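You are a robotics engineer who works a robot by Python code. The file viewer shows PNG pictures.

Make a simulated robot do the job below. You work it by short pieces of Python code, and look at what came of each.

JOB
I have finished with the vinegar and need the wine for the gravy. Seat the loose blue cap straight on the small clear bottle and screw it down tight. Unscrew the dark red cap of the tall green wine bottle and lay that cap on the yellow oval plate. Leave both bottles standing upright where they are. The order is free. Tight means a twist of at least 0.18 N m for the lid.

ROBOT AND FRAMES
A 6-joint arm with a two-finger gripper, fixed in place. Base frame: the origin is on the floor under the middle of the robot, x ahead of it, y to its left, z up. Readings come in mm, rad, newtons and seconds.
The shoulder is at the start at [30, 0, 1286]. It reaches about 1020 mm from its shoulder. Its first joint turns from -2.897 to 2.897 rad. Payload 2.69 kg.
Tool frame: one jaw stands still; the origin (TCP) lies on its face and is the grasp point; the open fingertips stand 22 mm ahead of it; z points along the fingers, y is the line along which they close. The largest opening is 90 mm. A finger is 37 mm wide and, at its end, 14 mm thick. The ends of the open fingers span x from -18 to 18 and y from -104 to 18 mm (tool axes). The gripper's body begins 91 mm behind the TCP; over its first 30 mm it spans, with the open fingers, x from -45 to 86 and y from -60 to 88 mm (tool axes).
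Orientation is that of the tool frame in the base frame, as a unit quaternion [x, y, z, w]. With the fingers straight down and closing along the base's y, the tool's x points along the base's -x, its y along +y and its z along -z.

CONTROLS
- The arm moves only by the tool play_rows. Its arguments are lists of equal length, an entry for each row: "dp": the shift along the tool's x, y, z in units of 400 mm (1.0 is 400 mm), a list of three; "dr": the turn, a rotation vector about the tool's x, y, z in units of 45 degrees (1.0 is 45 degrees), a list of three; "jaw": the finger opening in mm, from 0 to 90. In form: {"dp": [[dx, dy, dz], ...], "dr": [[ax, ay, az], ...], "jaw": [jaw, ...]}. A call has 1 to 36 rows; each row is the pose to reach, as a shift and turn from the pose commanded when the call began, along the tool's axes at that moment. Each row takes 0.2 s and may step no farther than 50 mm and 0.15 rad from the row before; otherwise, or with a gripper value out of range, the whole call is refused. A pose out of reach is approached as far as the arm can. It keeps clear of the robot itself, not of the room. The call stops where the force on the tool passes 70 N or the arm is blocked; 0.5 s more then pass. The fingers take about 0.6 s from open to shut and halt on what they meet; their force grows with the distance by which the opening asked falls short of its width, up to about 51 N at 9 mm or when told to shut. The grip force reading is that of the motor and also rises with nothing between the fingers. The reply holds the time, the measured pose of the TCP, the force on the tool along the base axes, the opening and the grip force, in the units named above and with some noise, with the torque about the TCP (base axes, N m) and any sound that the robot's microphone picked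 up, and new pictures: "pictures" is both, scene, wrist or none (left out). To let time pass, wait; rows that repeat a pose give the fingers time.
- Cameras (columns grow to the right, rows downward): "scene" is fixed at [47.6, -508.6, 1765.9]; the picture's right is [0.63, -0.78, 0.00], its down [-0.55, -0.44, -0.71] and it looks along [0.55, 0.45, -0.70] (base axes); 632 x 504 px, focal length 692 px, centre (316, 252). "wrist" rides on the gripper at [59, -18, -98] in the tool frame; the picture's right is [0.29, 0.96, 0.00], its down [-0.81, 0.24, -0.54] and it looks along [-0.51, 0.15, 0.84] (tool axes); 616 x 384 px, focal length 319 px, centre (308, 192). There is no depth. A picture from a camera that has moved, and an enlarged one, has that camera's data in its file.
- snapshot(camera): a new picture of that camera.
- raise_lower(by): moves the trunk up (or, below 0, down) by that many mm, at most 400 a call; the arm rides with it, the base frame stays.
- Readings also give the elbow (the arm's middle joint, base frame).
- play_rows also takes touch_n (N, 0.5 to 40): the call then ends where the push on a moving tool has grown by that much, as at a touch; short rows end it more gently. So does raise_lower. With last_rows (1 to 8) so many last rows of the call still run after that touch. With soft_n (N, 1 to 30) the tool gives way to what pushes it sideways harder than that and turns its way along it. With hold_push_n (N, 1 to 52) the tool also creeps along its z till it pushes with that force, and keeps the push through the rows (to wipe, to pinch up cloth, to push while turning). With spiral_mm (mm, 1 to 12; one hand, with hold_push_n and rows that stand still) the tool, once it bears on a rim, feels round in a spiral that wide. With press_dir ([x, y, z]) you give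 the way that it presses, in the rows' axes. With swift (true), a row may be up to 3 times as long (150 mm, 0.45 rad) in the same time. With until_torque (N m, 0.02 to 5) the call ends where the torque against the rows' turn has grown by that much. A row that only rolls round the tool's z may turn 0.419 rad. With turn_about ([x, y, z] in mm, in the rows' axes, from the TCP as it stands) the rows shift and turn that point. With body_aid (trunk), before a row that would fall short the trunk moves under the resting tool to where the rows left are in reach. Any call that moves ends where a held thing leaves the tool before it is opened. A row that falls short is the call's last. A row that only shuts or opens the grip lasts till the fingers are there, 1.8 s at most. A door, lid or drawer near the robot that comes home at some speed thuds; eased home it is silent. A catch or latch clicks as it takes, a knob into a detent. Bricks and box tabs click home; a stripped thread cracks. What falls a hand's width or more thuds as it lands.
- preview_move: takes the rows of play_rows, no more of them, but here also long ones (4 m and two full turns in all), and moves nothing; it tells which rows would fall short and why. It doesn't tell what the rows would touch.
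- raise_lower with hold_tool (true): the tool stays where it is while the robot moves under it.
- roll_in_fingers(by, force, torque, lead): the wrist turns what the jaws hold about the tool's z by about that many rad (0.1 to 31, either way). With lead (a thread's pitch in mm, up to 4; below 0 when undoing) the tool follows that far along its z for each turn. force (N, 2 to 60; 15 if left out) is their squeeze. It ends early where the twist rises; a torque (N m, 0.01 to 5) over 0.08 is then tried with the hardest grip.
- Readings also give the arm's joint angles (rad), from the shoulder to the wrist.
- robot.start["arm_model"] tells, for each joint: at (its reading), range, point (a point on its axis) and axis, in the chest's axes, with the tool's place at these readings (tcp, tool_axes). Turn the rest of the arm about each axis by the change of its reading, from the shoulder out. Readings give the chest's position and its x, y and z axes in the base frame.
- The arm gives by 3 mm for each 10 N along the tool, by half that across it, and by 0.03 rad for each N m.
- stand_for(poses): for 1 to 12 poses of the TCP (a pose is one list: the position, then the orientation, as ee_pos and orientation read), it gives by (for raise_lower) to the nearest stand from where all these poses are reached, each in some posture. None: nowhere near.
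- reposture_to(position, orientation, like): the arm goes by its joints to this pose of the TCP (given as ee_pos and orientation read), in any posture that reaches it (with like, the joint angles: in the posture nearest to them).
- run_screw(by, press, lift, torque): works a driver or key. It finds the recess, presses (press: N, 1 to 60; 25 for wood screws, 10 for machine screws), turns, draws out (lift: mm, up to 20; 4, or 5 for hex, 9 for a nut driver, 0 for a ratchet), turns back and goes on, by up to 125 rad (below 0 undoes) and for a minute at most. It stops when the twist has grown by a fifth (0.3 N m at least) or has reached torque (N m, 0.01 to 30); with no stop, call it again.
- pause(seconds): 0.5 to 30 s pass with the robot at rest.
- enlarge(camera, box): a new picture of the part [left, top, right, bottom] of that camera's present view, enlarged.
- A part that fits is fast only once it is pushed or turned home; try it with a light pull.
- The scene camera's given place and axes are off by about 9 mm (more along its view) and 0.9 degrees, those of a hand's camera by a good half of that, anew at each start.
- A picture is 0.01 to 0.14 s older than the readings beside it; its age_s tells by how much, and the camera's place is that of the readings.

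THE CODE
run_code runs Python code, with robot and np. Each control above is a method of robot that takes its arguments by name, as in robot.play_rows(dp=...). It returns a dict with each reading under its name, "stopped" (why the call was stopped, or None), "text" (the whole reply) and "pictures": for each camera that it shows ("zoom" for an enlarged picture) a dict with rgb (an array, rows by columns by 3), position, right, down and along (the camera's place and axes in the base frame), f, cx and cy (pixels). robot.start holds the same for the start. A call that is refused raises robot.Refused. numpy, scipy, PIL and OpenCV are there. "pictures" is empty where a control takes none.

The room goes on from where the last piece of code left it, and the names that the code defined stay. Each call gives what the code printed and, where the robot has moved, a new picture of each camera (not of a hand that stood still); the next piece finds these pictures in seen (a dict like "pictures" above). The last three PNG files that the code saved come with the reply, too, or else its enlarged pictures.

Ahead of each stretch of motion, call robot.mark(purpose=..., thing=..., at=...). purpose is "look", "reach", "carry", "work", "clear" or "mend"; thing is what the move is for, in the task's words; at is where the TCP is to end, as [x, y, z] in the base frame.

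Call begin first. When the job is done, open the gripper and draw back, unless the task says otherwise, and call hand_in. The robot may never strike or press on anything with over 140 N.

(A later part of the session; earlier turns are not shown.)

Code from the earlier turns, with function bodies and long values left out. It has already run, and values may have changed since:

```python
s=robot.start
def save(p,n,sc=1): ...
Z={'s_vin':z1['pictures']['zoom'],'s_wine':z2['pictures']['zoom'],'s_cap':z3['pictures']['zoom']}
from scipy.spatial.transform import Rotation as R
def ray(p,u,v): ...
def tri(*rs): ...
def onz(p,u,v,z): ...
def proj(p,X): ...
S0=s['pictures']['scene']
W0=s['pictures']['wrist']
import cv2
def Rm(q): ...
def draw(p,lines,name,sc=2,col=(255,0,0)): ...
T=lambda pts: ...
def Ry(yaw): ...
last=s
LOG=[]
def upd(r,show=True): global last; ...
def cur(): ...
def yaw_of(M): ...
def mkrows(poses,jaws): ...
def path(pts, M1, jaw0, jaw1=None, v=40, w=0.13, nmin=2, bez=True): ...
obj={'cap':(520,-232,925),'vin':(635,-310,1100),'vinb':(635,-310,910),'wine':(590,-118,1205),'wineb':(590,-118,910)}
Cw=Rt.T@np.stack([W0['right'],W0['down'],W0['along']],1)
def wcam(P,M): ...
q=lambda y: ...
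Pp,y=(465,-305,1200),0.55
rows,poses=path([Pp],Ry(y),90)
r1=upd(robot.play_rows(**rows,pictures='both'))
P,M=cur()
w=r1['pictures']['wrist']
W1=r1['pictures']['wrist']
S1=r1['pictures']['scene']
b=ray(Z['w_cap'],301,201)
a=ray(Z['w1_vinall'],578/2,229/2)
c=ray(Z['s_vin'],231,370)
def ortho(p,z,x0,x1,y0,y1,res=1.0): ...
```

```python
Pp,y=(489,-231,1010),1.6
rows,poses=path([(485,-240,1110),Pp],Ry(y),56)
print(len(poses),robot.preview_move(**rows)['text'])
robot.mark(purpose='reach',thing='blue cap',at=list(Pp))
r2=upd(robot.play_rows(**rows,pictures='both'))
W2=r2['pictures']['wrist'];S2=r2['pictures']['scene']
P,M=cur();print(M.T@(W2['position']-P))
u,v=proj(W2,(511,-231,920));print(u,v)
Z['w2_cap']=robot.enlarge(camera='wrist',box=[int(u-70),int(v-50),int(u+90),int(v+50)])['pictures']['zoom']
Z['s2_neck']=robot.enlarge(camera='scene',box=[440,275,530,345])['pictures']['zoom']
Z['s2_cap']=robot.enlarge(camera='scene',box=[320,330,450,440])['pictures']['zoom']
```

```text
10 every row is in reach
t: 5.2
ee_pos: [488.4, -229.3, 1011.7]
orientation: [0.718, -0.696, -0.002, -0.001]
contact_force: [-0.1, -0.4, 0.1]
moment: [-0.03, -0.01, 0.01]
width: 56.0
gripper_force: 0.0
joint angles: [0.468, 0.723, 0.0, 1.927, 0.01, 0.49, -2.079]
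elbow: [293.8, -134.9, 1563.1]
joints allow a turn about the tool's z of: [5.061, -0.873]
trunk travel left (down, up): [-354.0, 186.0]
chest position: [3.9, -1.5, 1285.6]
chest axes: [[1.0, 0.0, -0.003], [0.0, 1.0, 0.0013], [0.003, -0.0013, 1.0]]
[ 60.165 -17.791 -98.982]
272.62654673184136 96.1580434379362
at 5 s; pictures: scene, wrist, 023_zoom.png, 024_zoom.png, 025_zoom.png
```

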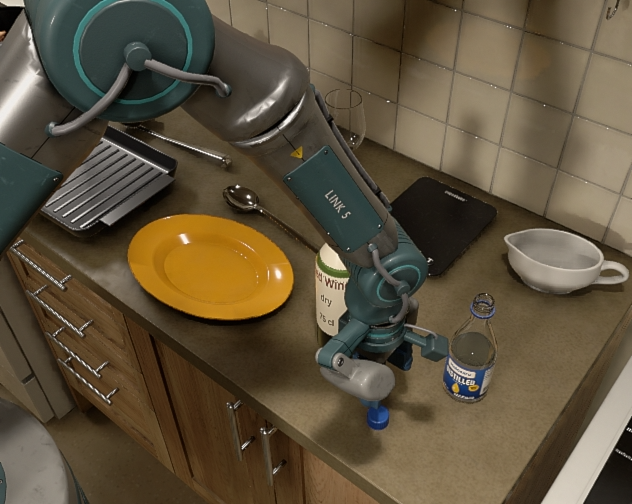

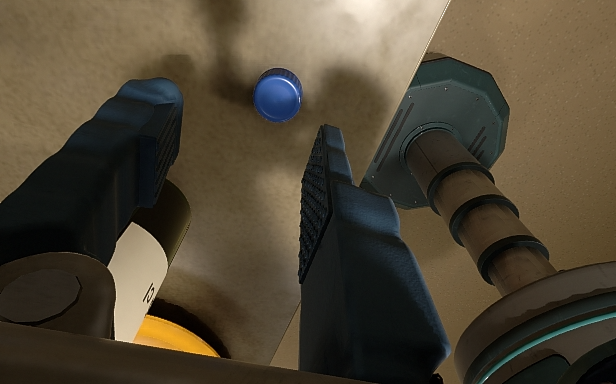

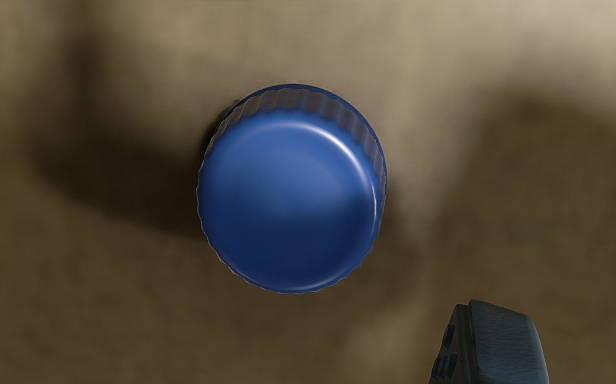

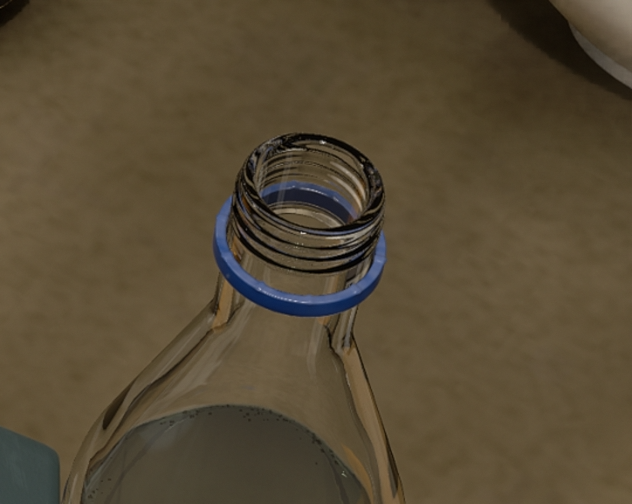

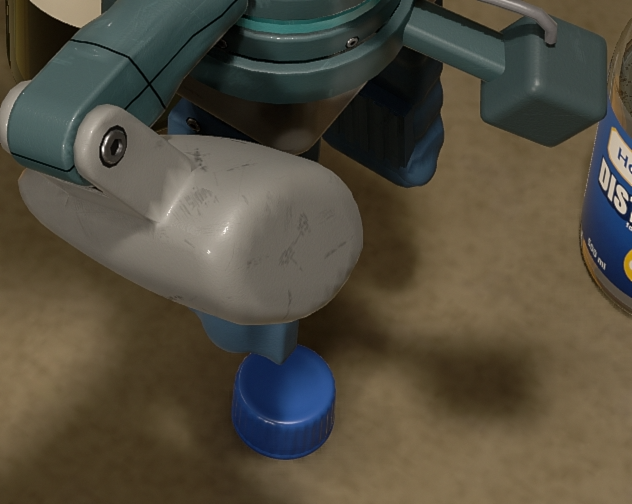

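```python
def mosaic(cam,n=3):
    base=robot.snapshot(camera=cam)['pictures'][cam]
    H,Wd=base['rgb'].shape[:2]
    out=np.zeros((H*n,Wd*n,3),np.float32);cnt=np.zeros((H*n,Wd*n,1),np.float32)
    m=dict(base);m['f']=base['f']*n;m['cx']=base['cx']*n;m['cy']=base['cy']*n
    for i in range(n):
        for j in range(n):
            z=robot.enlarge(camera=cam,box=[max(0,int(j*Wd/n)-3),max(0,int(i*H/n)-3),min(Wd,int((j+1)*Wd/n)+3),min(H,int((i+1)*H/n)+3)])['pictures']['zoom']
            k=m['f']/z['f']
            A=np.array([[k,0,m['cx']-0.5-k*(z['cx']-0.5)],[0,k,m['cy']-0.5-k*(z['cy']-0.5)]])
            out+=cv2.warpAffine(z['rgb'].astype(np.float32),A,(Wd*n,H*n));cnt[...,0]+=cv2.warpAffine(np.ones(z['rgb'].shape[:2],np.float32),A,(Wd*n,H*n))
    m['rgb']=(out/np.maximum(cnt,1e-3)).clip(0,255).astype(np.uint8);return m
SM=mosaic('scene',3);W2M=mosaic('wrist',2)
def bp(im,a=1.2,b=5):
    g=np.log(im.astype(np.float32).mean(2)+10);return cv2.GaussianBlur(g,(0,0),a)-cv2.GaussianBlur(g,(0,0),b)
box=(430,900,-430,100)
def match(pa,pb,z=903,h=18,sr=22,thr=0.5):
    A=ortho(pa,z,*box);B=ortho(pb,z,*box);a=bp(A);b=bp(B);res=[]
    for i in range(h+sr,a.shape[0]-h-sr,16):
        for j in range(h+sr,a.shape[1]-h-sr,16):
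            t=a[i-h:i+h+1,j-h:j+h+1]
            if np.abs(t).max()>0.07 or t.std()<0.003: continue
            c=cv2.matchTemplate(np.clip(b[i-h-sr:i+h+sr+1,j-h-sr:j+h+sr+1],-0.06,0.06),t,cv2.TM_CCOEFF_NORMED)
            k,l=np.unravel_index(c.argmax(),c.shape)
            if c.max()<thr or not(0<k<2*sr and 0<l<2*sr): continue
            dk=0.5*(c[k-1,l]-c[k+1,l])/(c[k-1,l]-2*c[k,l]+c[k+1,l]);dl=0.5*(c[k,l-1]-c[k,l+1])/(c[k,l-1]-2*c[k,l]+c[k,l+1])
            Xa=np.array([box[1]-i,box[3]-j,z],float);Xb=Xa-[k+dk-sr,l+dl-sr,0]
            res.append(np.r_[proj(pa,Xa),proj(pb,Xb),Xa[:2],(Xb-Xa)[:2],c.max()])
    return np.array(res)
MT={}
for n,p in (('W0',W0),('W1',W1),('W1z',Z['w1_vinall']),('W2',W2M)):
    m=match(p,SM);MT[n]=m;print(n,len(m));print(m[::max(1,len(m)//8),4:])
save(np.hstack([(128+bp(ortho(p,903,*box))*2500).clip(0,255).astype(np.uint8) for p in (W1,W2M,SM)]),'a.png')
```

```text
W0 67
[[ 860.    -356.      20.702  -11.958    0.674]
 [ 812.    -356.      18.589  -12.28     0.773]
 [ 764.    -388.      17.113  -13.403    0.883]
 [ 556.     -36.       5.597   -5.148    0.76 ]
 [ 508.      -4.       3.521   -5.009    0.523]
 [ 492.      12.       2.925   -4.854    0.508]
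 [ 492.    -116.       4.116   -6.861    0.764]
 [ 476.     -36.       3.045   -5.328    0.865]
 [ 476.    -164.       3.884   -7.606    0.725]]
W1 99
[[ 828.    -196.      21.292   -8.821    0.819]
 [ 780.    -356.      20.915  -15.361    0.867]
 [ 748.    -212.      17.131   -9.575    0.75 ]
 [ 732.    -388.      18.68   -16.809    0.895]
 [ 684.    -388.      16.211  -16.838    0.929]
 [ 620.    -388.      12.748  -16.969    0.895]
 [ 524.    -340.       8.134  -15.331    0.901]
 [ 492.    -132.       4.831   -8.401    0.621]
 [ 476.    -132.       4.211   -8.581    0.78 ]]
W1z 27
[[ 796.    -308.      21.237  -13.143    0.917]
 [ 780.    -324.      20.609  -14.121    0.897]
 [ 764.    -324.      19.58   -14.067    0.912]
 [ 748.    -212.      17.272   -9.543    0.774]
 [ 732.    -180.      16.377   -8.69     0.693]
 [ 732.    -340.      18.029  -14.798    0.936]
 [ 716.    -212.      15.998   -9.777    0.913]
 [ 700.    -340.      16.601  -14.94     0.714]
 [ 684.    -356.      15.863  -15.46     0.914]]
W2 13
[[ 524.     -68.       8.738   -2.151    0.689]
 [ 524.     -84.       9.218   -3.661    0.543]
 [ 524.    -100.       9.476   -4.381    0.517]
 [ 508.     -68.       7.525   -2.362    0.716]
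 [ 508.     -84.       7.647   -3.403    0.785]
 [ 508.    -100.       7.753   -3.961    0.675]
 [ 492.     -52.       6.407   -1.714    0.688]
 [ 492.     -68.       6.542   -2.759    0.79 ]
 [ 492.     -84.       6.592   -3.256    0.833]
 [ 492.    -100.       6.761   -3.98     0.802]
 [ 492.    -116.       7.098   -5.171    0.793]
 [ 476.     -52.       5.699   -1.698    0.702]
 [ 476.     -68.       5.7     -3.285    0.517]]
at 5 s; pictures: a.png
```

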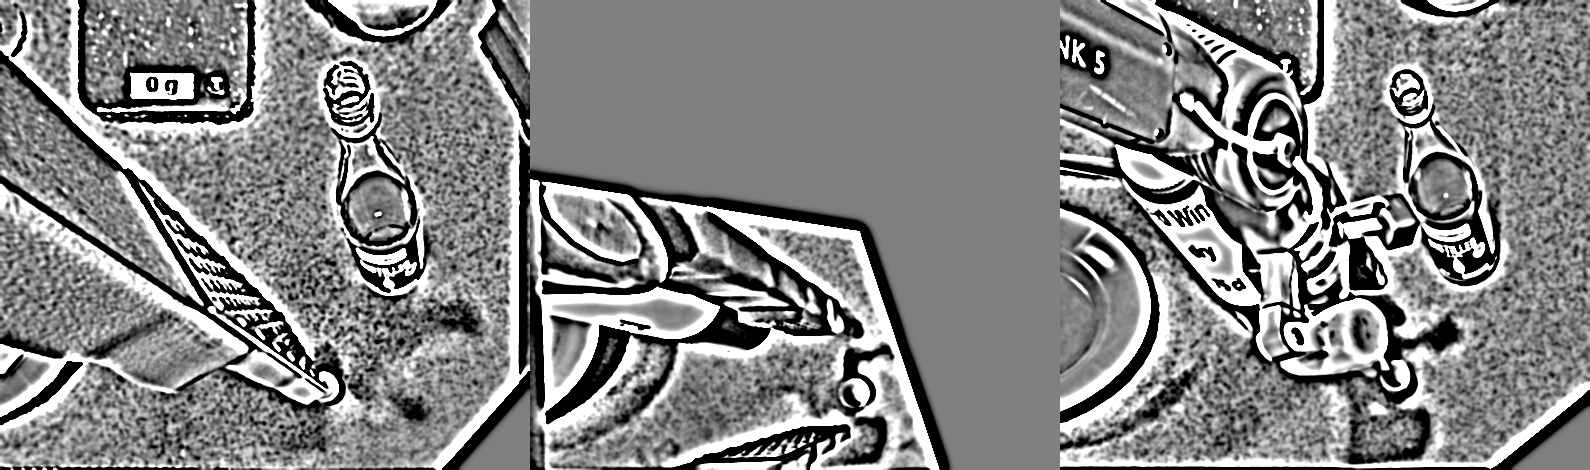

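```python
from scipy.optimize import least_squares
def corr(p,dt,dr,vt=np.zeros(3),vr=np.zeros(3),df=0):
    C=np.stack([p['right'],p['down'],p['along']],1)
    U,_,Vt=np.linalg.svd(C);C=U@Vt
    C2=R.from_rotvec(vr).as_matrix()@C@R.from_rotvec(dr).as_matrix()
    o=dict(p);o.update(position=p['position']+C@dt+vt,right=C2[:,0],down=C2[:,1],along=C2[:,2],f=p['f']*(1+df));return o
def onzv(p,uv,z):
    d=p['along']+np.outer((uv[:,0]-p['cx'])/p['f'],p['right'])+np.outer((uv[:,1]-p['cy'])/p['f'],p['down'])
    return p['position']+d*((z-p['position'][2])/d[:,2])[:,None]
box=(400,900,-430,100)
pairs=[]
for (pa,ia),(pb,ib) in [((W0,0),(SM,-1)),((W1,1),(SM,-1)),((Z['w1_vinall'],1),(SM,-1)),((W2M,2),(SM,-1)),((W2M,2),(S0,-1)),((W2M,2),(W1,1)),((W2M,2),(W0,0)),((W1,1),(W0,0))]:
    m=match(pa,pb,z=908,thr=0.6,sr=24);print(ia,ib,len(m))
    if len(m):pairs.append((pa,ia,pb,ib,m))
pts={'cap':[(Z['w1_vinall'],1,502,67.5,3),(Z['w_cap'],0,301,201,2),(Z['s_cap'],-1,303,243,2),(Z['w2_cap'],2,290,200,2)],
     'wine':[(Z['s_wine'],-1,313,58,1.5),(Z['w_wine'],0,359,332,1.5)],
     'neck':[(Z['w1_vin'],1,278,247,2),(Z['s2_neck'],-1,313,183,2)]}
init={'cap':(511,-231,920),'wine':(590,-110,1200),'neck':(635,-295,1090)}
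NV=3
def cam(x,p,i):
    if i<0: return corr(p,x[6:9],x[9:12],df=x[14])
    return corr(p,x[0:3],x[3:6],x[15+6*i:18+6*i],x[18+6*i:21+6*i],df=x[13])
FS=0.001
def resid(x):
    r=[x[0:3]/3,x[3:6]/0.005,x[6:9]/6,x[9:12]/0.009,x[13:15]/FS]
    for i in range(NV): r+=[x[15+6*i:18+6*i]/0.8,x[18+6*i:21+6*i]/0.002]
    for pa,ia,pb,ib,m in pairs:
        e=(onzv(cam(x,pa,ia),m[:,0:2],x[12])-onzv(cam(x,pb,ib),m[:,2:4],x[12]))[:,:2].ravel()/0.6
        r.append(np.sign(e)*np.sqrt(np.log1p(e*e)))
    for k,(n,ob) in enumerate(pts.items()):
        X=x[15+6*NV+3*k:][:3]
        for p,i,u,v,sg in ob: r.append((proj(cam(x,p,i),X)-[u,v])/sg)
    return np.concatenate(r)
def solve(x0=None):
    if x0 is None: x0=np.r_[np.zeros(12),908,0,0,np.zeros(6*NV),np.concatenate([init[k] for k in pts])]
    so=least_squares(resid,x0,x_scale='jac');x=so.x
    sd=np.sqrt(np.diag(np.linalg.inv(so.jac.T@so.jac)))
    print('cost',so.cost,len(so.fun));print('wrist',x[:3],x[3:6]*1e3,sd[:3]);print('scene',x[6:9],x[9:12]*1e3);print('z',x[12],sd[12],'df',x[13:15]*1e3)
    for i in range(NV):print(i,x[15+6*i:18+6*i],x[18+6*i:21+6*i]*1e3)
    for k,n in enumerate(pts):print(n,x[15+6*NV+3*k:][:3],sd[15+6*NV+3*k:][:3])
    for pa,ia,pb,ib,m in pairs: print(ia,ib,np.median(np.abs(onzv(cam(x,pa,ia),m[:,0:2],x[12])-onzv(cam(x,pb,ib),m[:,2:4],x[12]))[:,:2],0))
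    return x
X=solve()
FS=0.02;X2=solve(X);FS=0.001
```

```text
0 -1 64
1 -1 106
1 -1 25
2 -1 9
2 -1 14
2 1 3
2 0 15
1 0 51
cost 28.511570422913078 622
wrist [-0.818 -1.317 -5.459] [ 0.05  -2.021 -1.356] [1.192 1.759 2.385]
scene [ 2.224  5.627 16.432] [  0.868 -10.173  10.247]
z 897.9700545868975 3.334760868429007 df [-0.555  0.444]
0 [-0.142 -0.229  0.187] [0.278 0.225 0.407]
1 [-0.201  0.229  0.462] [-1.103 -0.604  0.692]
2 [ 0.211 -0.057 -0.373] [ 0.371  0.622 -1.085]
cap [ 510.719 -231.123  914.858] [1.283 1.211 3.432]
wine [ 588.792 -105.862 1196.55 ] [3.095 2.978 3.889]
neck [ 639.695 -295.015 1083.12 ] [4.361 1.966 5.276]
0 -1 [0.1   0.092]
1 -1 [0.093 0.084]
1 -1 [0.086 0.089]
2 -1 [0.116 0.169]
2 -1 [0.165 0.123]
2 1 [0.225 0.213]
2 0 [0.149 0.143]
1 0 [0.07  0.057]
cost 25.677850578105662 622
wrist [ 0.414 -0.645 -3.428] [ 2.755 -2.778 -2.993] [1.299 1.958 2.54 ]
scene [-1.178  3.546 10.816] [-2.004 -8.057  8.368]
z 897.2969043602095 3.3558575247935925 df [-6.386  4.857]
0 [-0.086 -0.144  0.041] [-0.579 -0.384  0.047]
1 [-0.06   0.206  0.458] [-1.389  0.298  0.681]
2 [ 0.087 -0.137 -0.318] [ 0.328  0.889 -0.559]
cap [ 509.42  -231.096  914.535] [1.394 1.221 3.474]
wine [ 590.088 -102.805 1193.838] [3.369 3.45  4.056]
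neck [ 641.221 -293.611 1080.41 ] [4.879 2.112 5.464]
0 -1 [0.107 0.075]
1 -1 [0.092 0.095]
1 -1 [0.09  0.071]
2 -1 [0.1   0.175]
2 -1 [0.167 0.142]
2 1 [0.227 0.219]
2 0 [0.158 0.178]
1 0 [0.073 0.065]
at 5 s; pictures: none, as the robot has not moved
```

```python
Z['w2_fix']=robot.enlarge(camera='wrist',box=[250,110,410,300])['pictures']['zoom']
Z['w2_mov']=robot.enlarge(camera='wrist',box=[60,60,240,220])['pictures']['zoom']
PW=np.array([59.,-18,-98])
def toolpose(w):
    C=np.stack([w['right'],w['down'],w['along']],1);U,_,Vt=np.linalg.svd(C@Cw.T);M=U@Vt
    return w['position']-M@PW,M
def intool(c,P,M):
    o=dict(c);o.update(position=M.T@(c['position']-P),right=M.T@c['right'],down=M.T@c['down'],along=M.T@c['along']);return o
for w,r in ((W0,s),(W1,r1),(W2,r2)):
    P,M=toolpose(w);print(P,r['ee_pos'],R.from_matrix(M.T@Rm(r['orientation'])).as_rotvec()*1e3,M[:,2])
def wt(p): return intool(corr(p,X[0:3],X[3:6]),*toolpose(p))
cA=wt(Z['w2_cap']);c0=intool(cam(X,Z['s_hand'],-1),*toolpose(W0));c1=intool(cam(X,Z['s1_hand'],-1),*toolpose(W1));c2=intool(cam(X,Z['s2_cap'],-1),*toolpose(W2))
print('inner',tri(ray(cA,458,305),ray(c0,874/2,984/2),ray(c1,333/2,877/2)))
print('outer',tri(ray(cA,530,318),ray(c0,836/2,965/2),ray(c1,277/2,876/2),ray(c2,280,364)))
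save(Z['w2_fix'],'a.png',2);save(Z['w2_mov'],'b.png',2)
```

```text
[ 349.804 -440.6   1365.082] [347.9, -443.3, 1365.2] [-0.  0. -0.] [-0.002 -0.    -1.   ]
[ 465.929 -302.105 1199.239] [465.6, -303.1, 1200.3] [ 1.225 -2.614  0.549] [ 0.    -0.004 -1.   ]
[ 488.317 -230.613 1012.576] [488.4, -229.3, 1011.7] [-1.995 -1.095  1.879] [ 0.001  0.003 -1.   ]
inner (array([14.37 ,  0.078, 36.041]), [0.36, 0.39, 0.12])
outer (array([16.051,  8.535, 34.517]), [0.35, 0.45, 0.3, 0.36])
at 5 s; pictures: a.png, b.png
```

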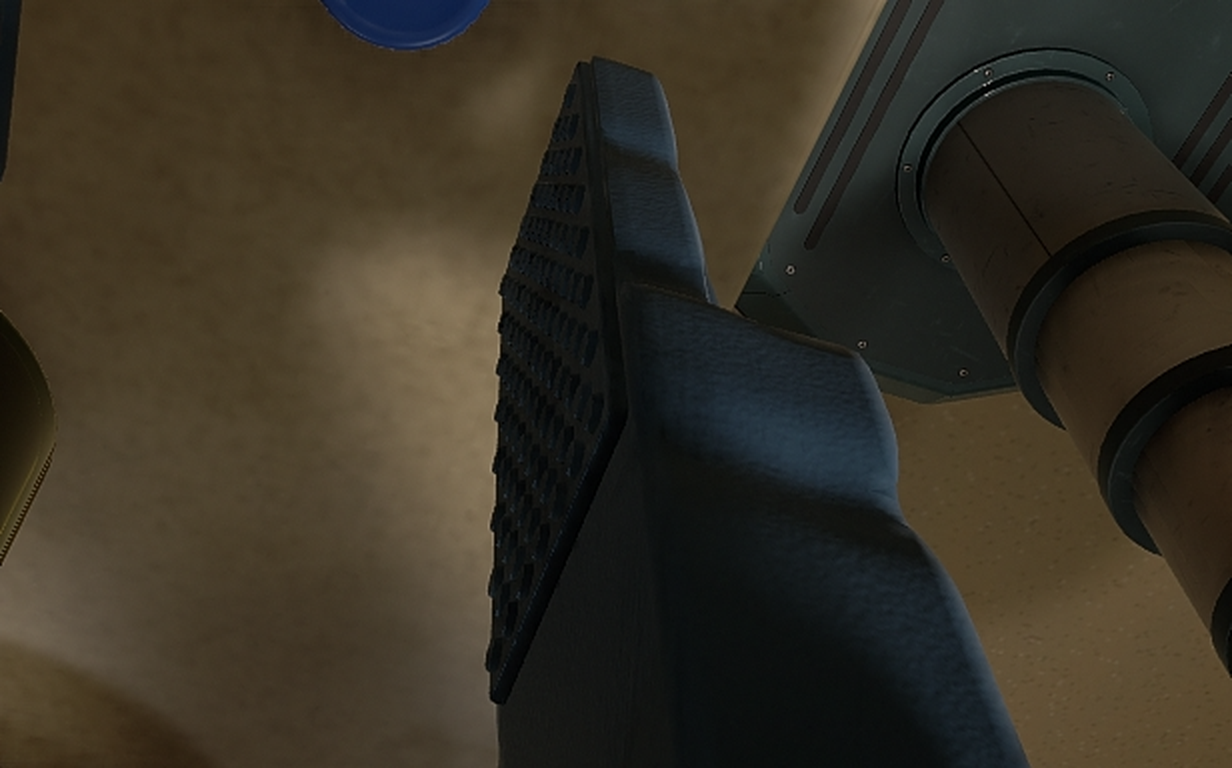

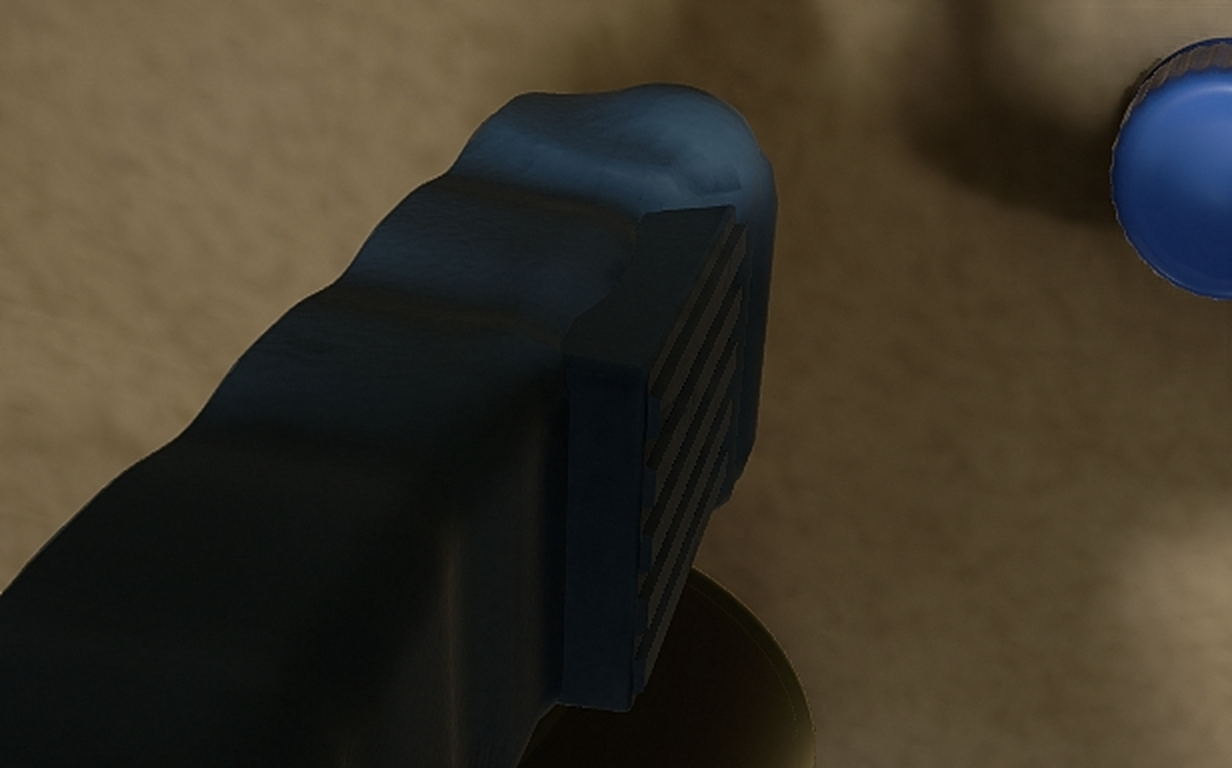

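```python
Z['s2_tip']=robot.enlarge(camera='scene',box=[345,380,405,435])['pictures']['zoom']
for n,rs in (('inner',[ray(cA,458,305),ray(c0,874/2,984/2),ray(c1,333/2,877/2)]),('outer',[ray(cA,530,318),ray(c0,836/2,965/2),ray(c1,277/2,876/2),ray(c2,280,364)])):
    for o,d in rs: print(n,d,[o+d*(z-o[2])/d[2] for z in (22,28,35)])
def crop(p,b,sc):
    o=dict(p);o['rgb']=cv2.resize(p['rgb'][b[1]:b[3],b[0]:b[2]],None,fx=sc,fy=sc,interpolation=cv2.INTER_CUBIC)
    o['f']=p['f']*sc;o['cx']=(p['cx']-b[0])*sc;o['cy']=(p['cy']-b[1])*sc;return o
def gam(p,g=0.6):
    o=dict(p);o['rgb']=(255*(p['rgb']/255.)**g).astype(np.uint8);return o
tip=[[(-18,0,22),(18,0,22),(18,9,22),(-18,9,22),(-18,0,22)]]
draw(gam(intool(cam(X,Z['s2_tip'],-1),*toolpose(W2))),tip,'a.png')
draw(gam(crop(c0,(380,380,500,504),4)),tip,'b.png')
draw(gam(crop(c1,(90,320,210,450),4)),tip,'c.png')
```

```text
inner [-0.327  0.138  0.935] [array([19.241, -1.634, 22.   ]), array([17.139, -0.747, 28.   ]), array([14.688,  0.287, 35.   ])]
inner [-0.551  0.127  0.825] [array([23.959, -2.442, 22.   ]), array([19.952, -1.521, 28.   ]), array([15.277, -0.447, 35.   ])]
inner [-0.602 -0.055  0.797] [array([24.834,  1.031, 22.   ]), array([20.299,  0.618, 28.   ]), array([15.008,  0.136, 35.   ])]
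outer [-0.319  0.195  0.928] [array([20.071,  6.152, 22.   ]), array([18.01 ,  7.416, 28.   ]), array([15.605,  8.89 , 35.   ])]
outer [-0.548  0.144  0.824] [array([24.842,  6.073, 22.   ]), array([20.848,  7.119, 28.   ]), array([16.188,  8.34 , 35.   ])]
outer [-0.602 -0.043  0.798] [array([25.649,  9.489, 22.   ]), array([21.122,  9.164, 28.   ]), array([15.841,  8.786, 35.   ])]
outer [-0.264 -0.472  0.841] [array([19.754, 15.179, 22.   ]), array([17.875, 11.816, 28.   ]), array([15.683,  7.892, 35.   ])]
at 5 s; pictures: a.png, b.png, c.png
```

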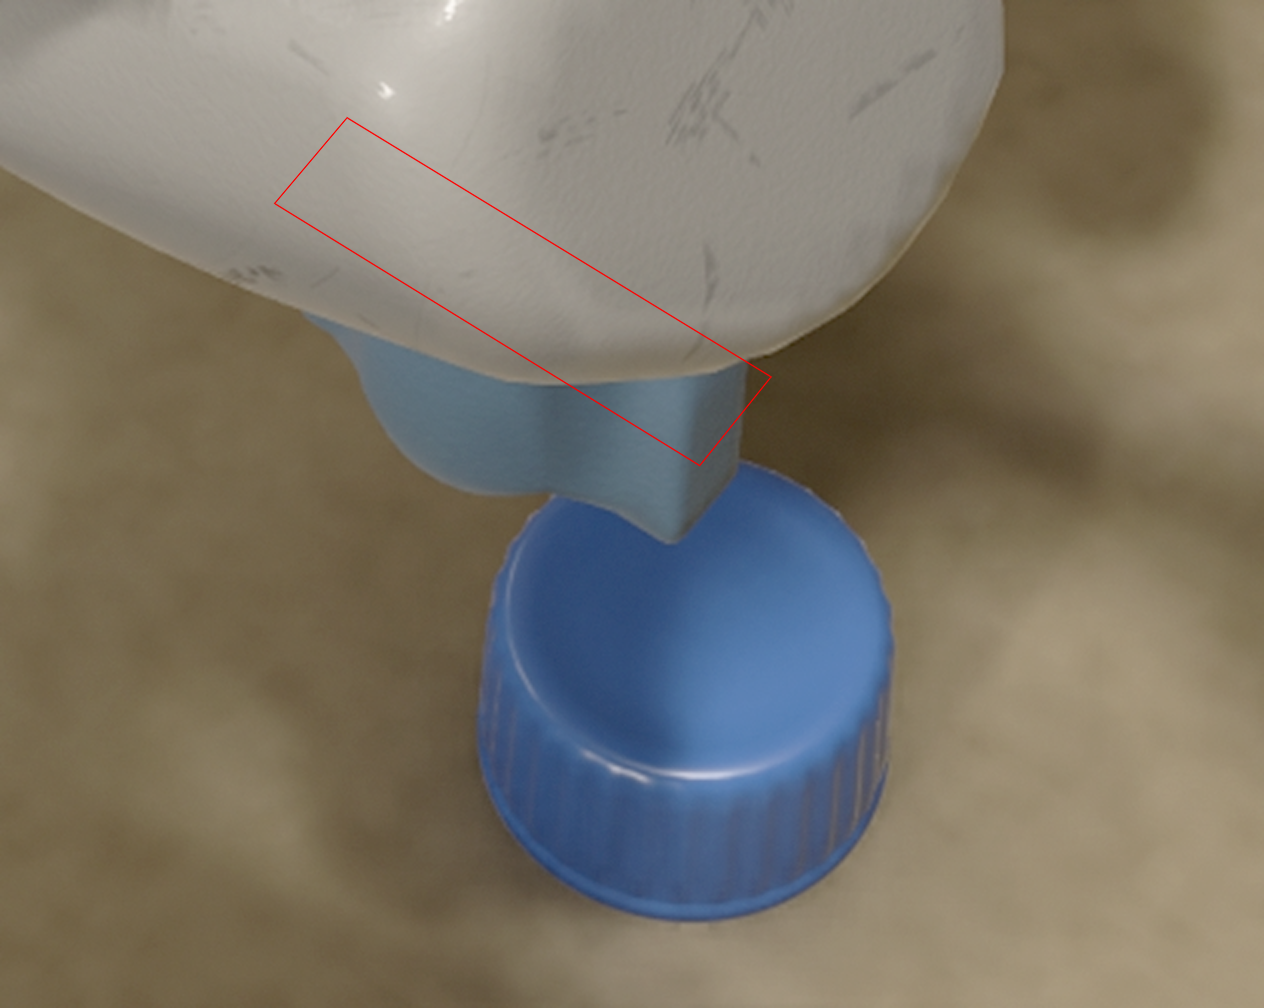

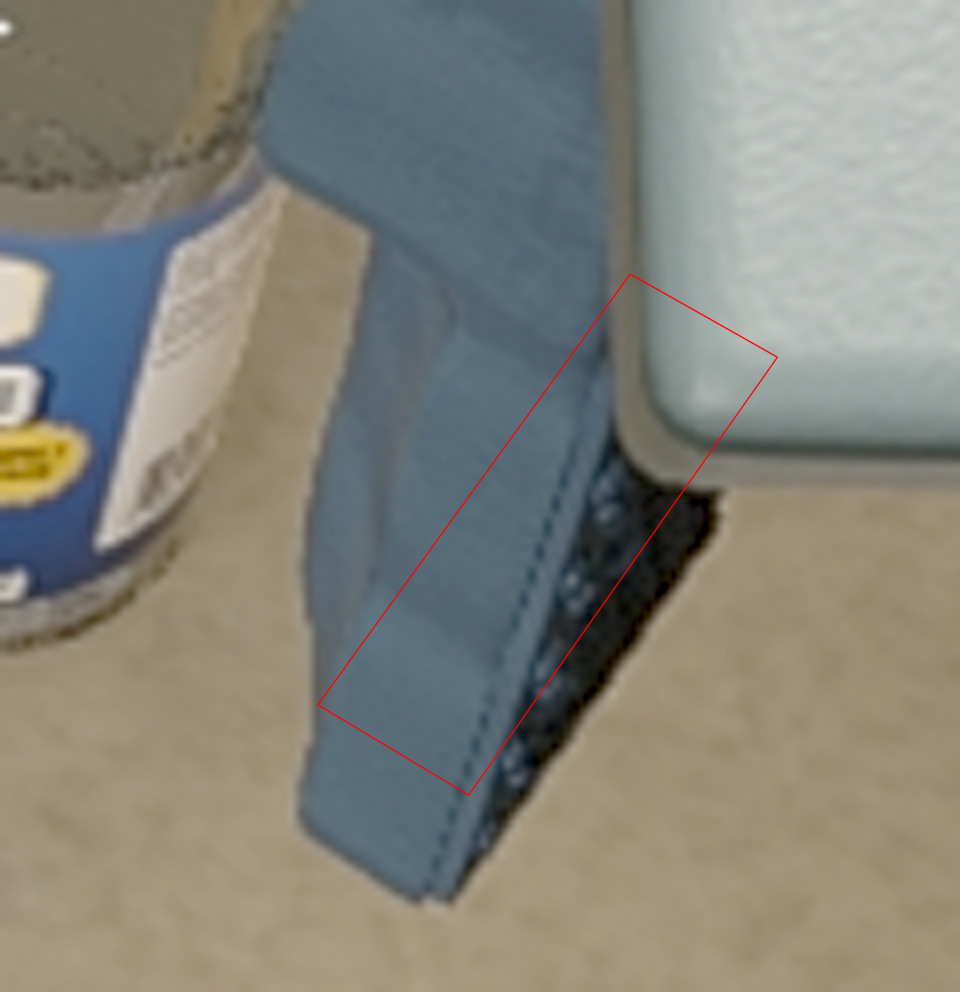

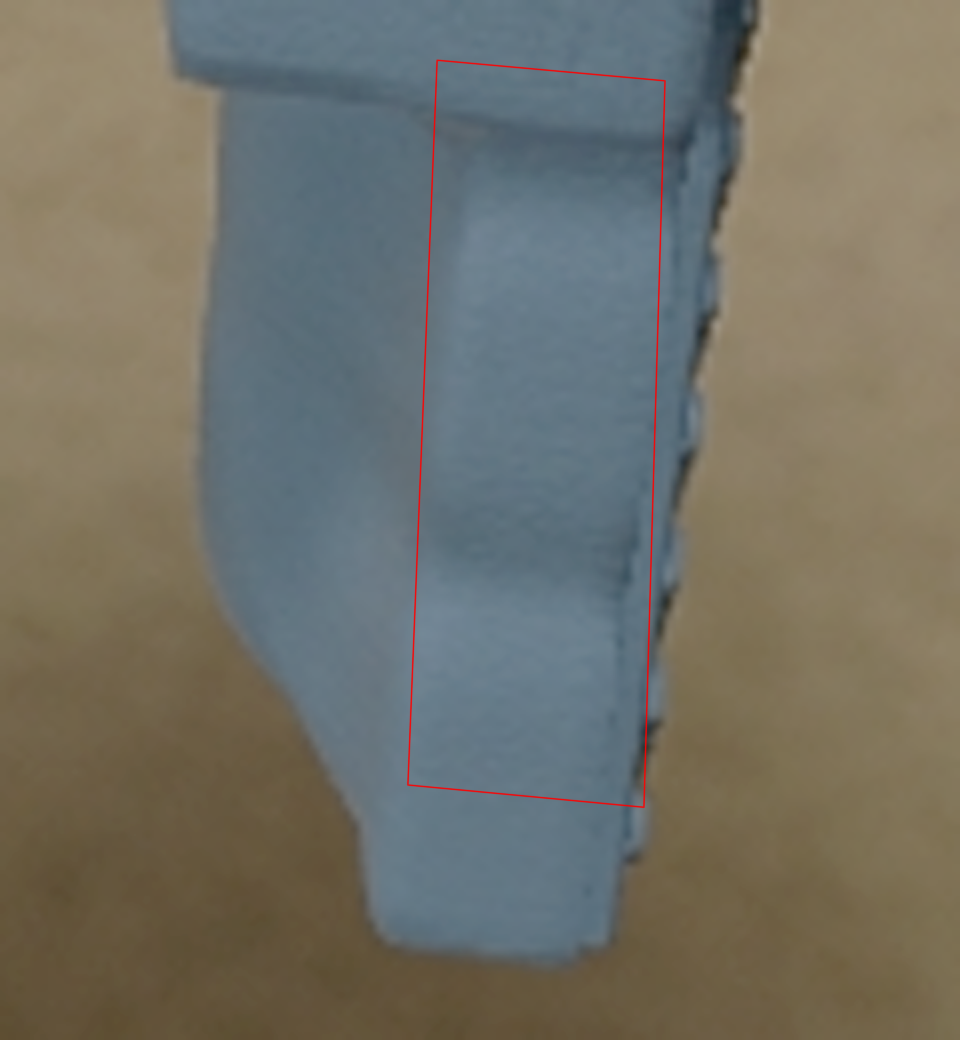

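```python
def onax(p,u,v,k,val):
    o,d=ray(p,u,v);return o+d*(val-o[k])/d[k]
cf=wt(Z['w2_fix']);cm=wt(Z['w2_mov']);cw0=wt(W0)
print('far tip',onax(cf,250,143,2,35),'near',onax(cf,290,32,2,35))
print('pad top near',onax(cf,308,205,0,15)); zt=onax(cf,308,205,0,15)[2];print('far',onax(cf,246,350,2,zt))
print('ball',tri(ray(cw0,52,77),ray(c1,501,411)),onax(c1,501,411,0,15),onax(c1,501,435,0,10),onax(c1,477,411,0,12))
print('pivot',tri(ray(cw0,40,294),ray(c1,372,220)))
print('mov pad top',tri(ray(cw0,68,128),ray(c1,435,347)))
print('mov pad 56',onax(cm,322,185,0,14),onax(cm,366,104,0,14), 'ball edge',onax(cm,388,100,0,10))
def circ(c,r,n=80):
    a=np.linspace(0,2*np.pi,n);return np.array(c)+np.stack([r*np.cos(a),r*np.sin(a),0*a],1)
cc=np.array([510.7,-231.1,914.9])
draw(cam(X,Z['w2_cap'],2),[circ(cc-[0,0,1],14.6),circ(cc-[0,0,17],15.2)],'a.png')
draw(cam(X,Z['s2_tip'],-1),[circ(cc-[0,0,1],14.6),circ(cc-[0,0,17],15.2)],'b.png',sc=1.5)
```

```text
far tip [-15.561  -0.235  35.   ] near [14.511  0.363 35.   ]
pad top near [ 15.      0.508 -30.942]
far [-14.881   0.254 -30.942]
ball (array([ 12.652, -96.936,  10.232]), [0.87, 0.87]) [ 15.    -96.482   6.076] [  10.    -100.188   24.007] [ 12.    -90.538  10.911]
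pivot (array([ 12.415, -47.846, -69.241]), [0.55, 0.55])
mov pad top (array([ 13.683, -73.1  , -19.636]), [0.33, 0.33])
mov pad 56 [ 14.    -52.746 -13.265] [ 14.    -57.415  15.453] ball edge [ 10.    -58.299  29.458]
at 5 s; pictures: a.png, b.png
```

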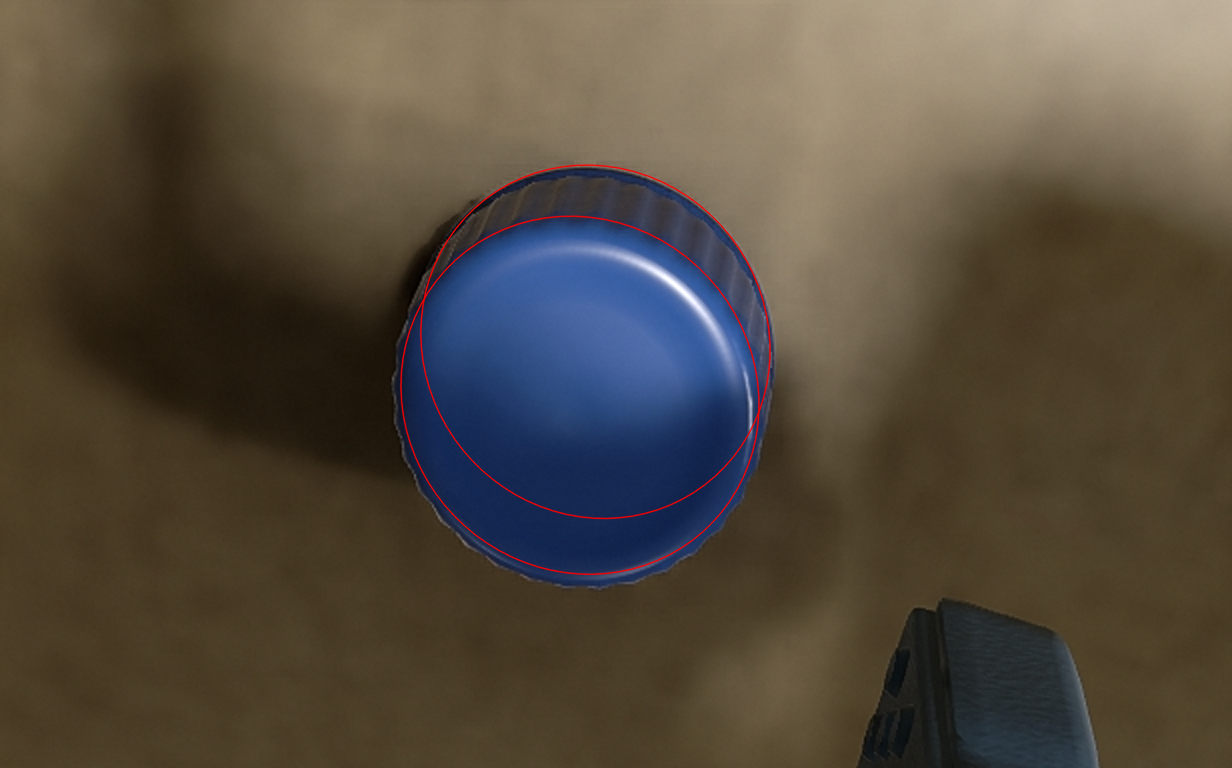

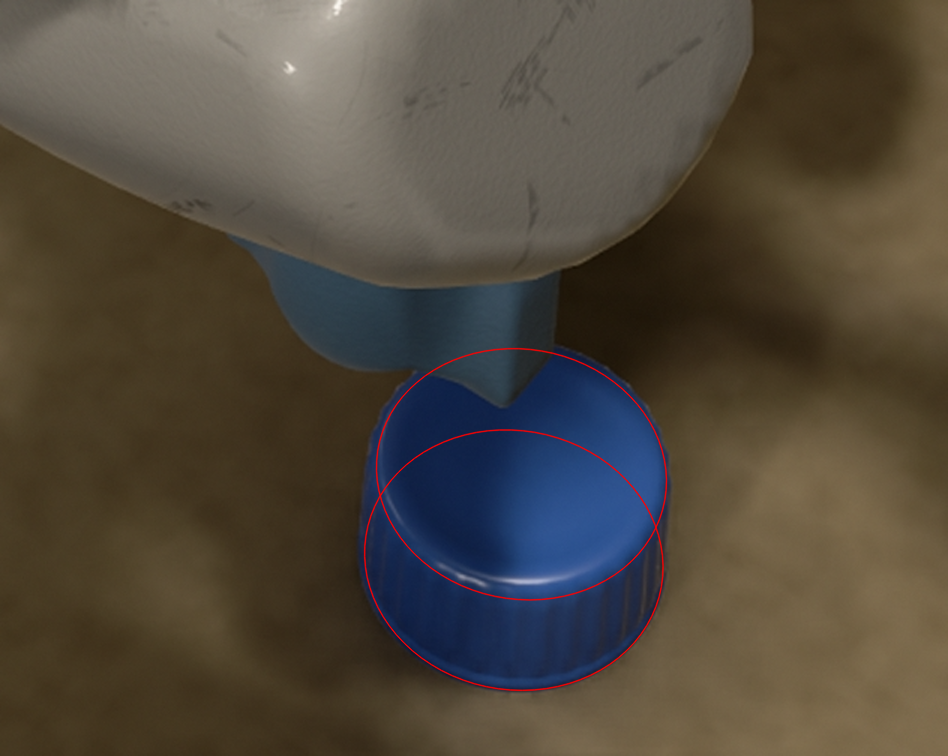

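```python
OBS=[(W0,s),(W1,r1),(W2,r2)]
def recal():
    global Cw
    A=sum(Rm(r['orientation']).T@np.stack([w['right'],w['down'],w['along']],1) for w,r in OBS)
    U,_,Vt=np.linalg.svd(A);Cw=U@Vt
recal()
CUR=toolpose(W2)
def cur(): return CUR
def upd(r,show=True):
    global last,CUR,WL
    last=r;LOG.append(r)
    WL=r['pictures']['wrist'] if 'wrist' in r['pictures'] else robot.snapshot(camera='wrist')['pictures']['wrist']
    OBS.append((WL,r));recal();CUR=toolpose(WL)
    if show:
        print('\n'.join(l for l in r['text'].split('\n') if not l.startswith(('chest','elbow','trunk'))))
        print('  derived',CUR[0],'z axis',CUR[1][:,2],'yaw %.3f'%yaw_of(CUR[1]))
    return r
cc=np.array([510.9,-230.8,0]);M1=Ry(1.6)
G=cc+M1[:,1]*17.5+[0,0,934.8]
robot.mark(purpose='reach',thing='blue cap',at=G.tolist())
rows,poses=path([G+M1[:,1]*1.5+[0,0,12]],M1,44,v=25)
upd(robot.play_rows(**rows))
rows,poses=path([G],M1,44,v=4)
r3=upd(robot.play_rows(**rows,touch_n=4,pictures='both'));W3=WL
Z['w3_cap']=robot.enlarge(camera='wrist',box=[180,90,380,220])['pictures']['zoom']
c3=cam(X,Z['w3_cap'],2)
draw(gam(c3),[circ(cc+[0,0,914.5],15),circ(cc+[0,0,898],15.2)],'a.png')
```

```text
t: 6.5
ee_pos: [492.6, -232.0, 945.0]
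orientation: [0.715, -0.699, 0.0, -0.001]
contact_force: [0.0, -0.7, 0.3]
moment: [-0.03, -0.03, 0.01]
width: 44.1
gripper_force: 0.0
joint angles: [0.466, 0.867, 0.0, 1.89, 0.005, 0.379, -2.065]
joints allow a turn about the tool's z of: [5.061, -0.873]
  derived [ 491.193 -229.519  944.057] z axis [ 0.001  0.001 -1.   ] yaw 1.594
t: 7.6
ee_pos: [493.1, -233.8, 935.5]
orientation: [0.718, -0.696, -0.002, 0.003]
contact_force: [0.1, 0.1, -0.1]
moment: [0.01, 0.01, 0.03]
width: 44.1
gripper_force: 0.1
joint angles: [0.464, 0.892, 0.0, 1.871, -0.014, 0.38, -2.054]
joints allow a turn about the tool's z of: [5.061, -0.873]
  derived [ 492.525 -232.96   936.61 ] z axis [-0.006 -0.002 -1.   ] yaw 1.601
at 8 s; pictures: scene, wrist, a.png
```

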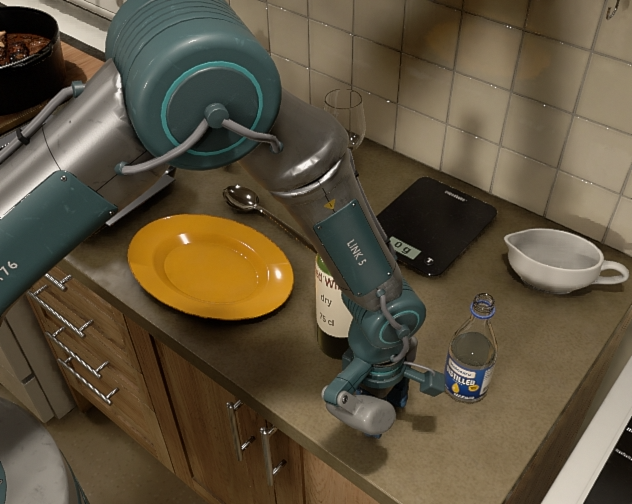

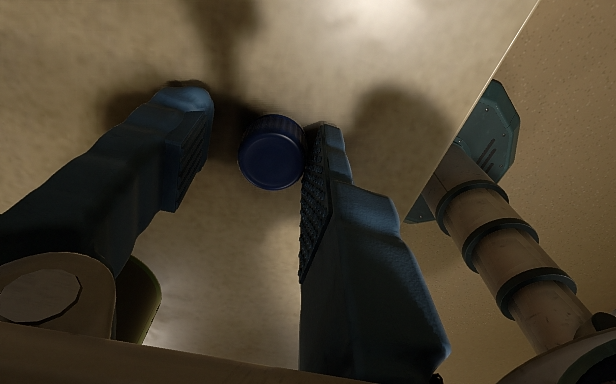

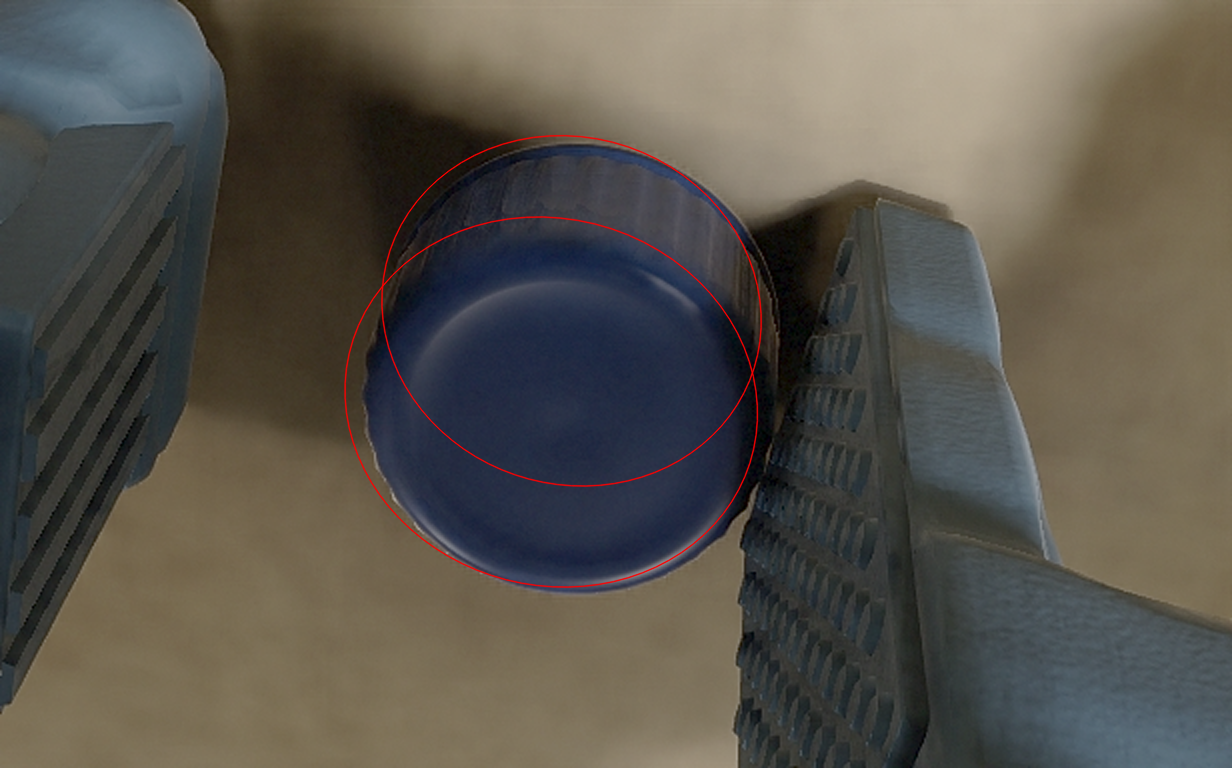

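```python
ct=onax(wt(Z['w3_cap']),285,206,2,22);print(ct)
d=np.array([np.clip(ct[0]+0.3,-2,2)*0.7,-1.0,1.0])
robot.mark(purpose='reach',thing='blue cap',at=(CUR[0]+CUR[1]@d).tolist())
r4=upd(robot.play_rows(dp=[(d/400).tolist()]*4,dr=[[0,0,0]]*4,jaw=[38,33,27,18],pictures='both'));W4=WL
Z['w4_cap']=robot.enlarge(camera='wrist',box=[180,90,380,220])['pictures']['zoom']
save(gam(Z['w4_cap']),'a.png',2)
```

```text
[ -1.417 -17.067  22.   ]
t: 9.0
ee_pos: [494.4, -232.8, 936.5]
orientation: [0.718, -0.696, -0.003, 0.004]
contact_force: [-0.1, 0.3, 1.9]
mean force: [0.05, 0.18, 0.9]
moment: [0.04, 0.04, 0.02]
width: 29.6
gripper_force: 49.3
joint angles: [0.463, 0.895, 0.0, 1.864, -0.016, 0.386, -2.051]
joints allow a turn about the tool's z of: [5.061, -0.873]
  derived [ 494.221 -231.616  935.541] z axis [-0.008 -0.002 -1.   ] yaw 1.603
at 9 s; pictures: scene, wrist, a.png
```

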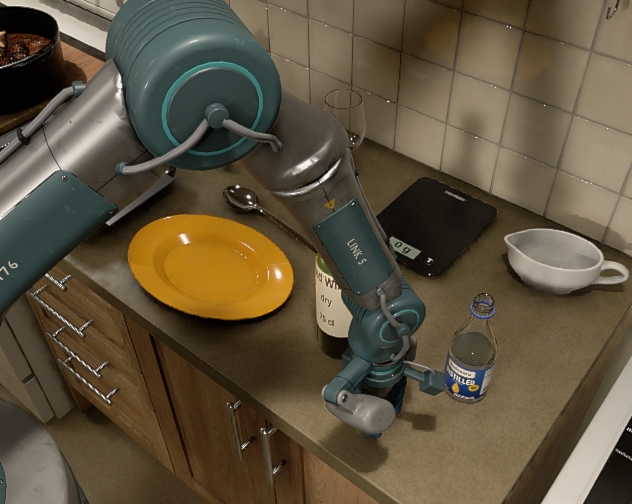

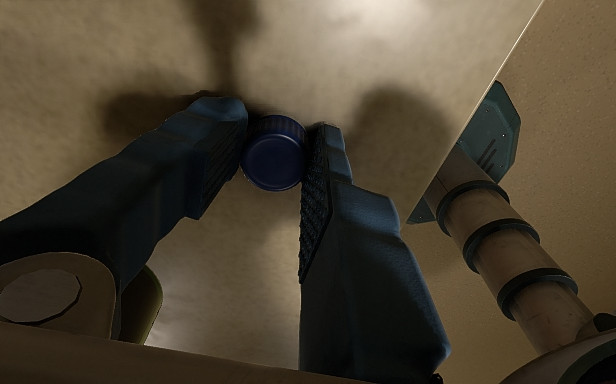

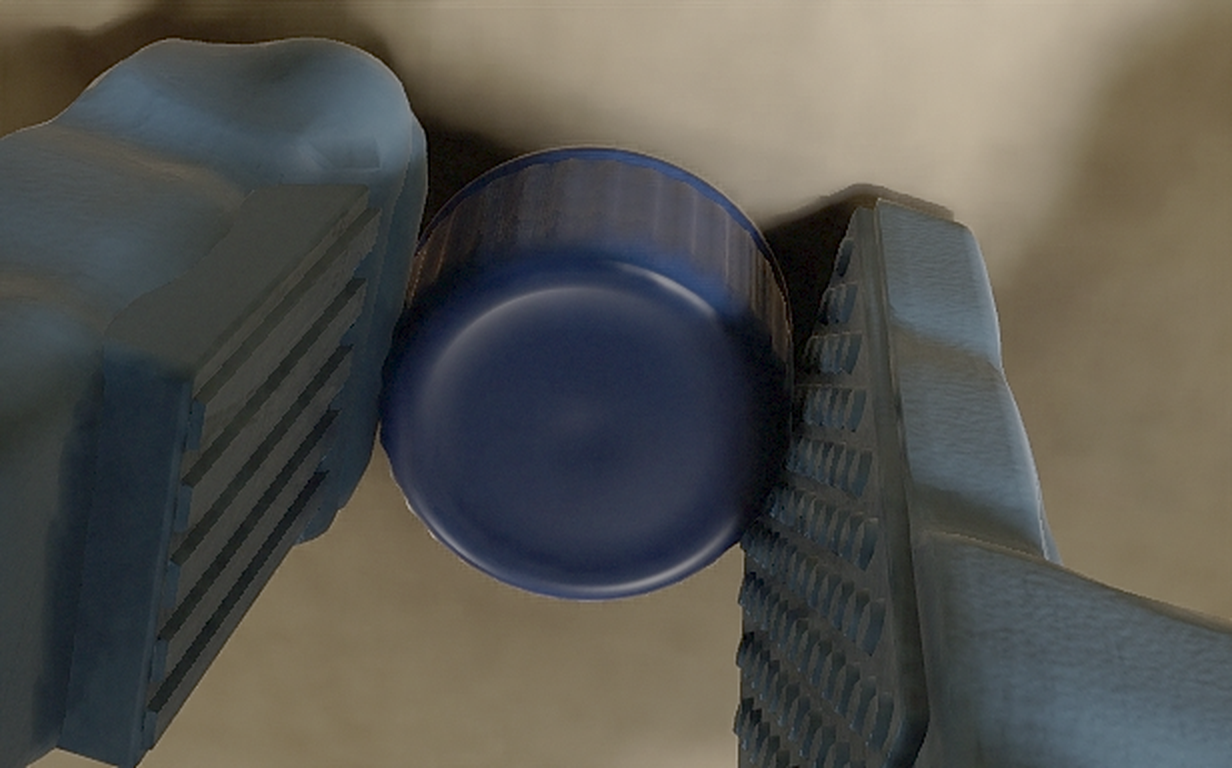

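```python
Z['s4_vin']=robot.enlarge(camera='scene',box=[410,285,530,410])['pictures']['zoom']
vn=np.array([639.7,-295.0,0])
L=[circ(vn+[0,0,1083.1],12),circ(vn+[0,0,899],31),circ(vn+[0,0,980],32.5),circ(vn+[0,0,1066],15.2)]
draw(cam(X,Z['s4_vin'],-1),L,'a.png');draw(cam(X,Z['w1_vinall'],1),L,'b.png')
ch=np.array([-1.3,-15.5,0])
draw(gam(wt(Z['w4_cap'])),[circ(ch+[0,0,21.5],15),circ(ch+[0,0,37.5],15.2)],'c.png')
```

```text
at 9 s; pictures: a.png, b.png, c.png
```

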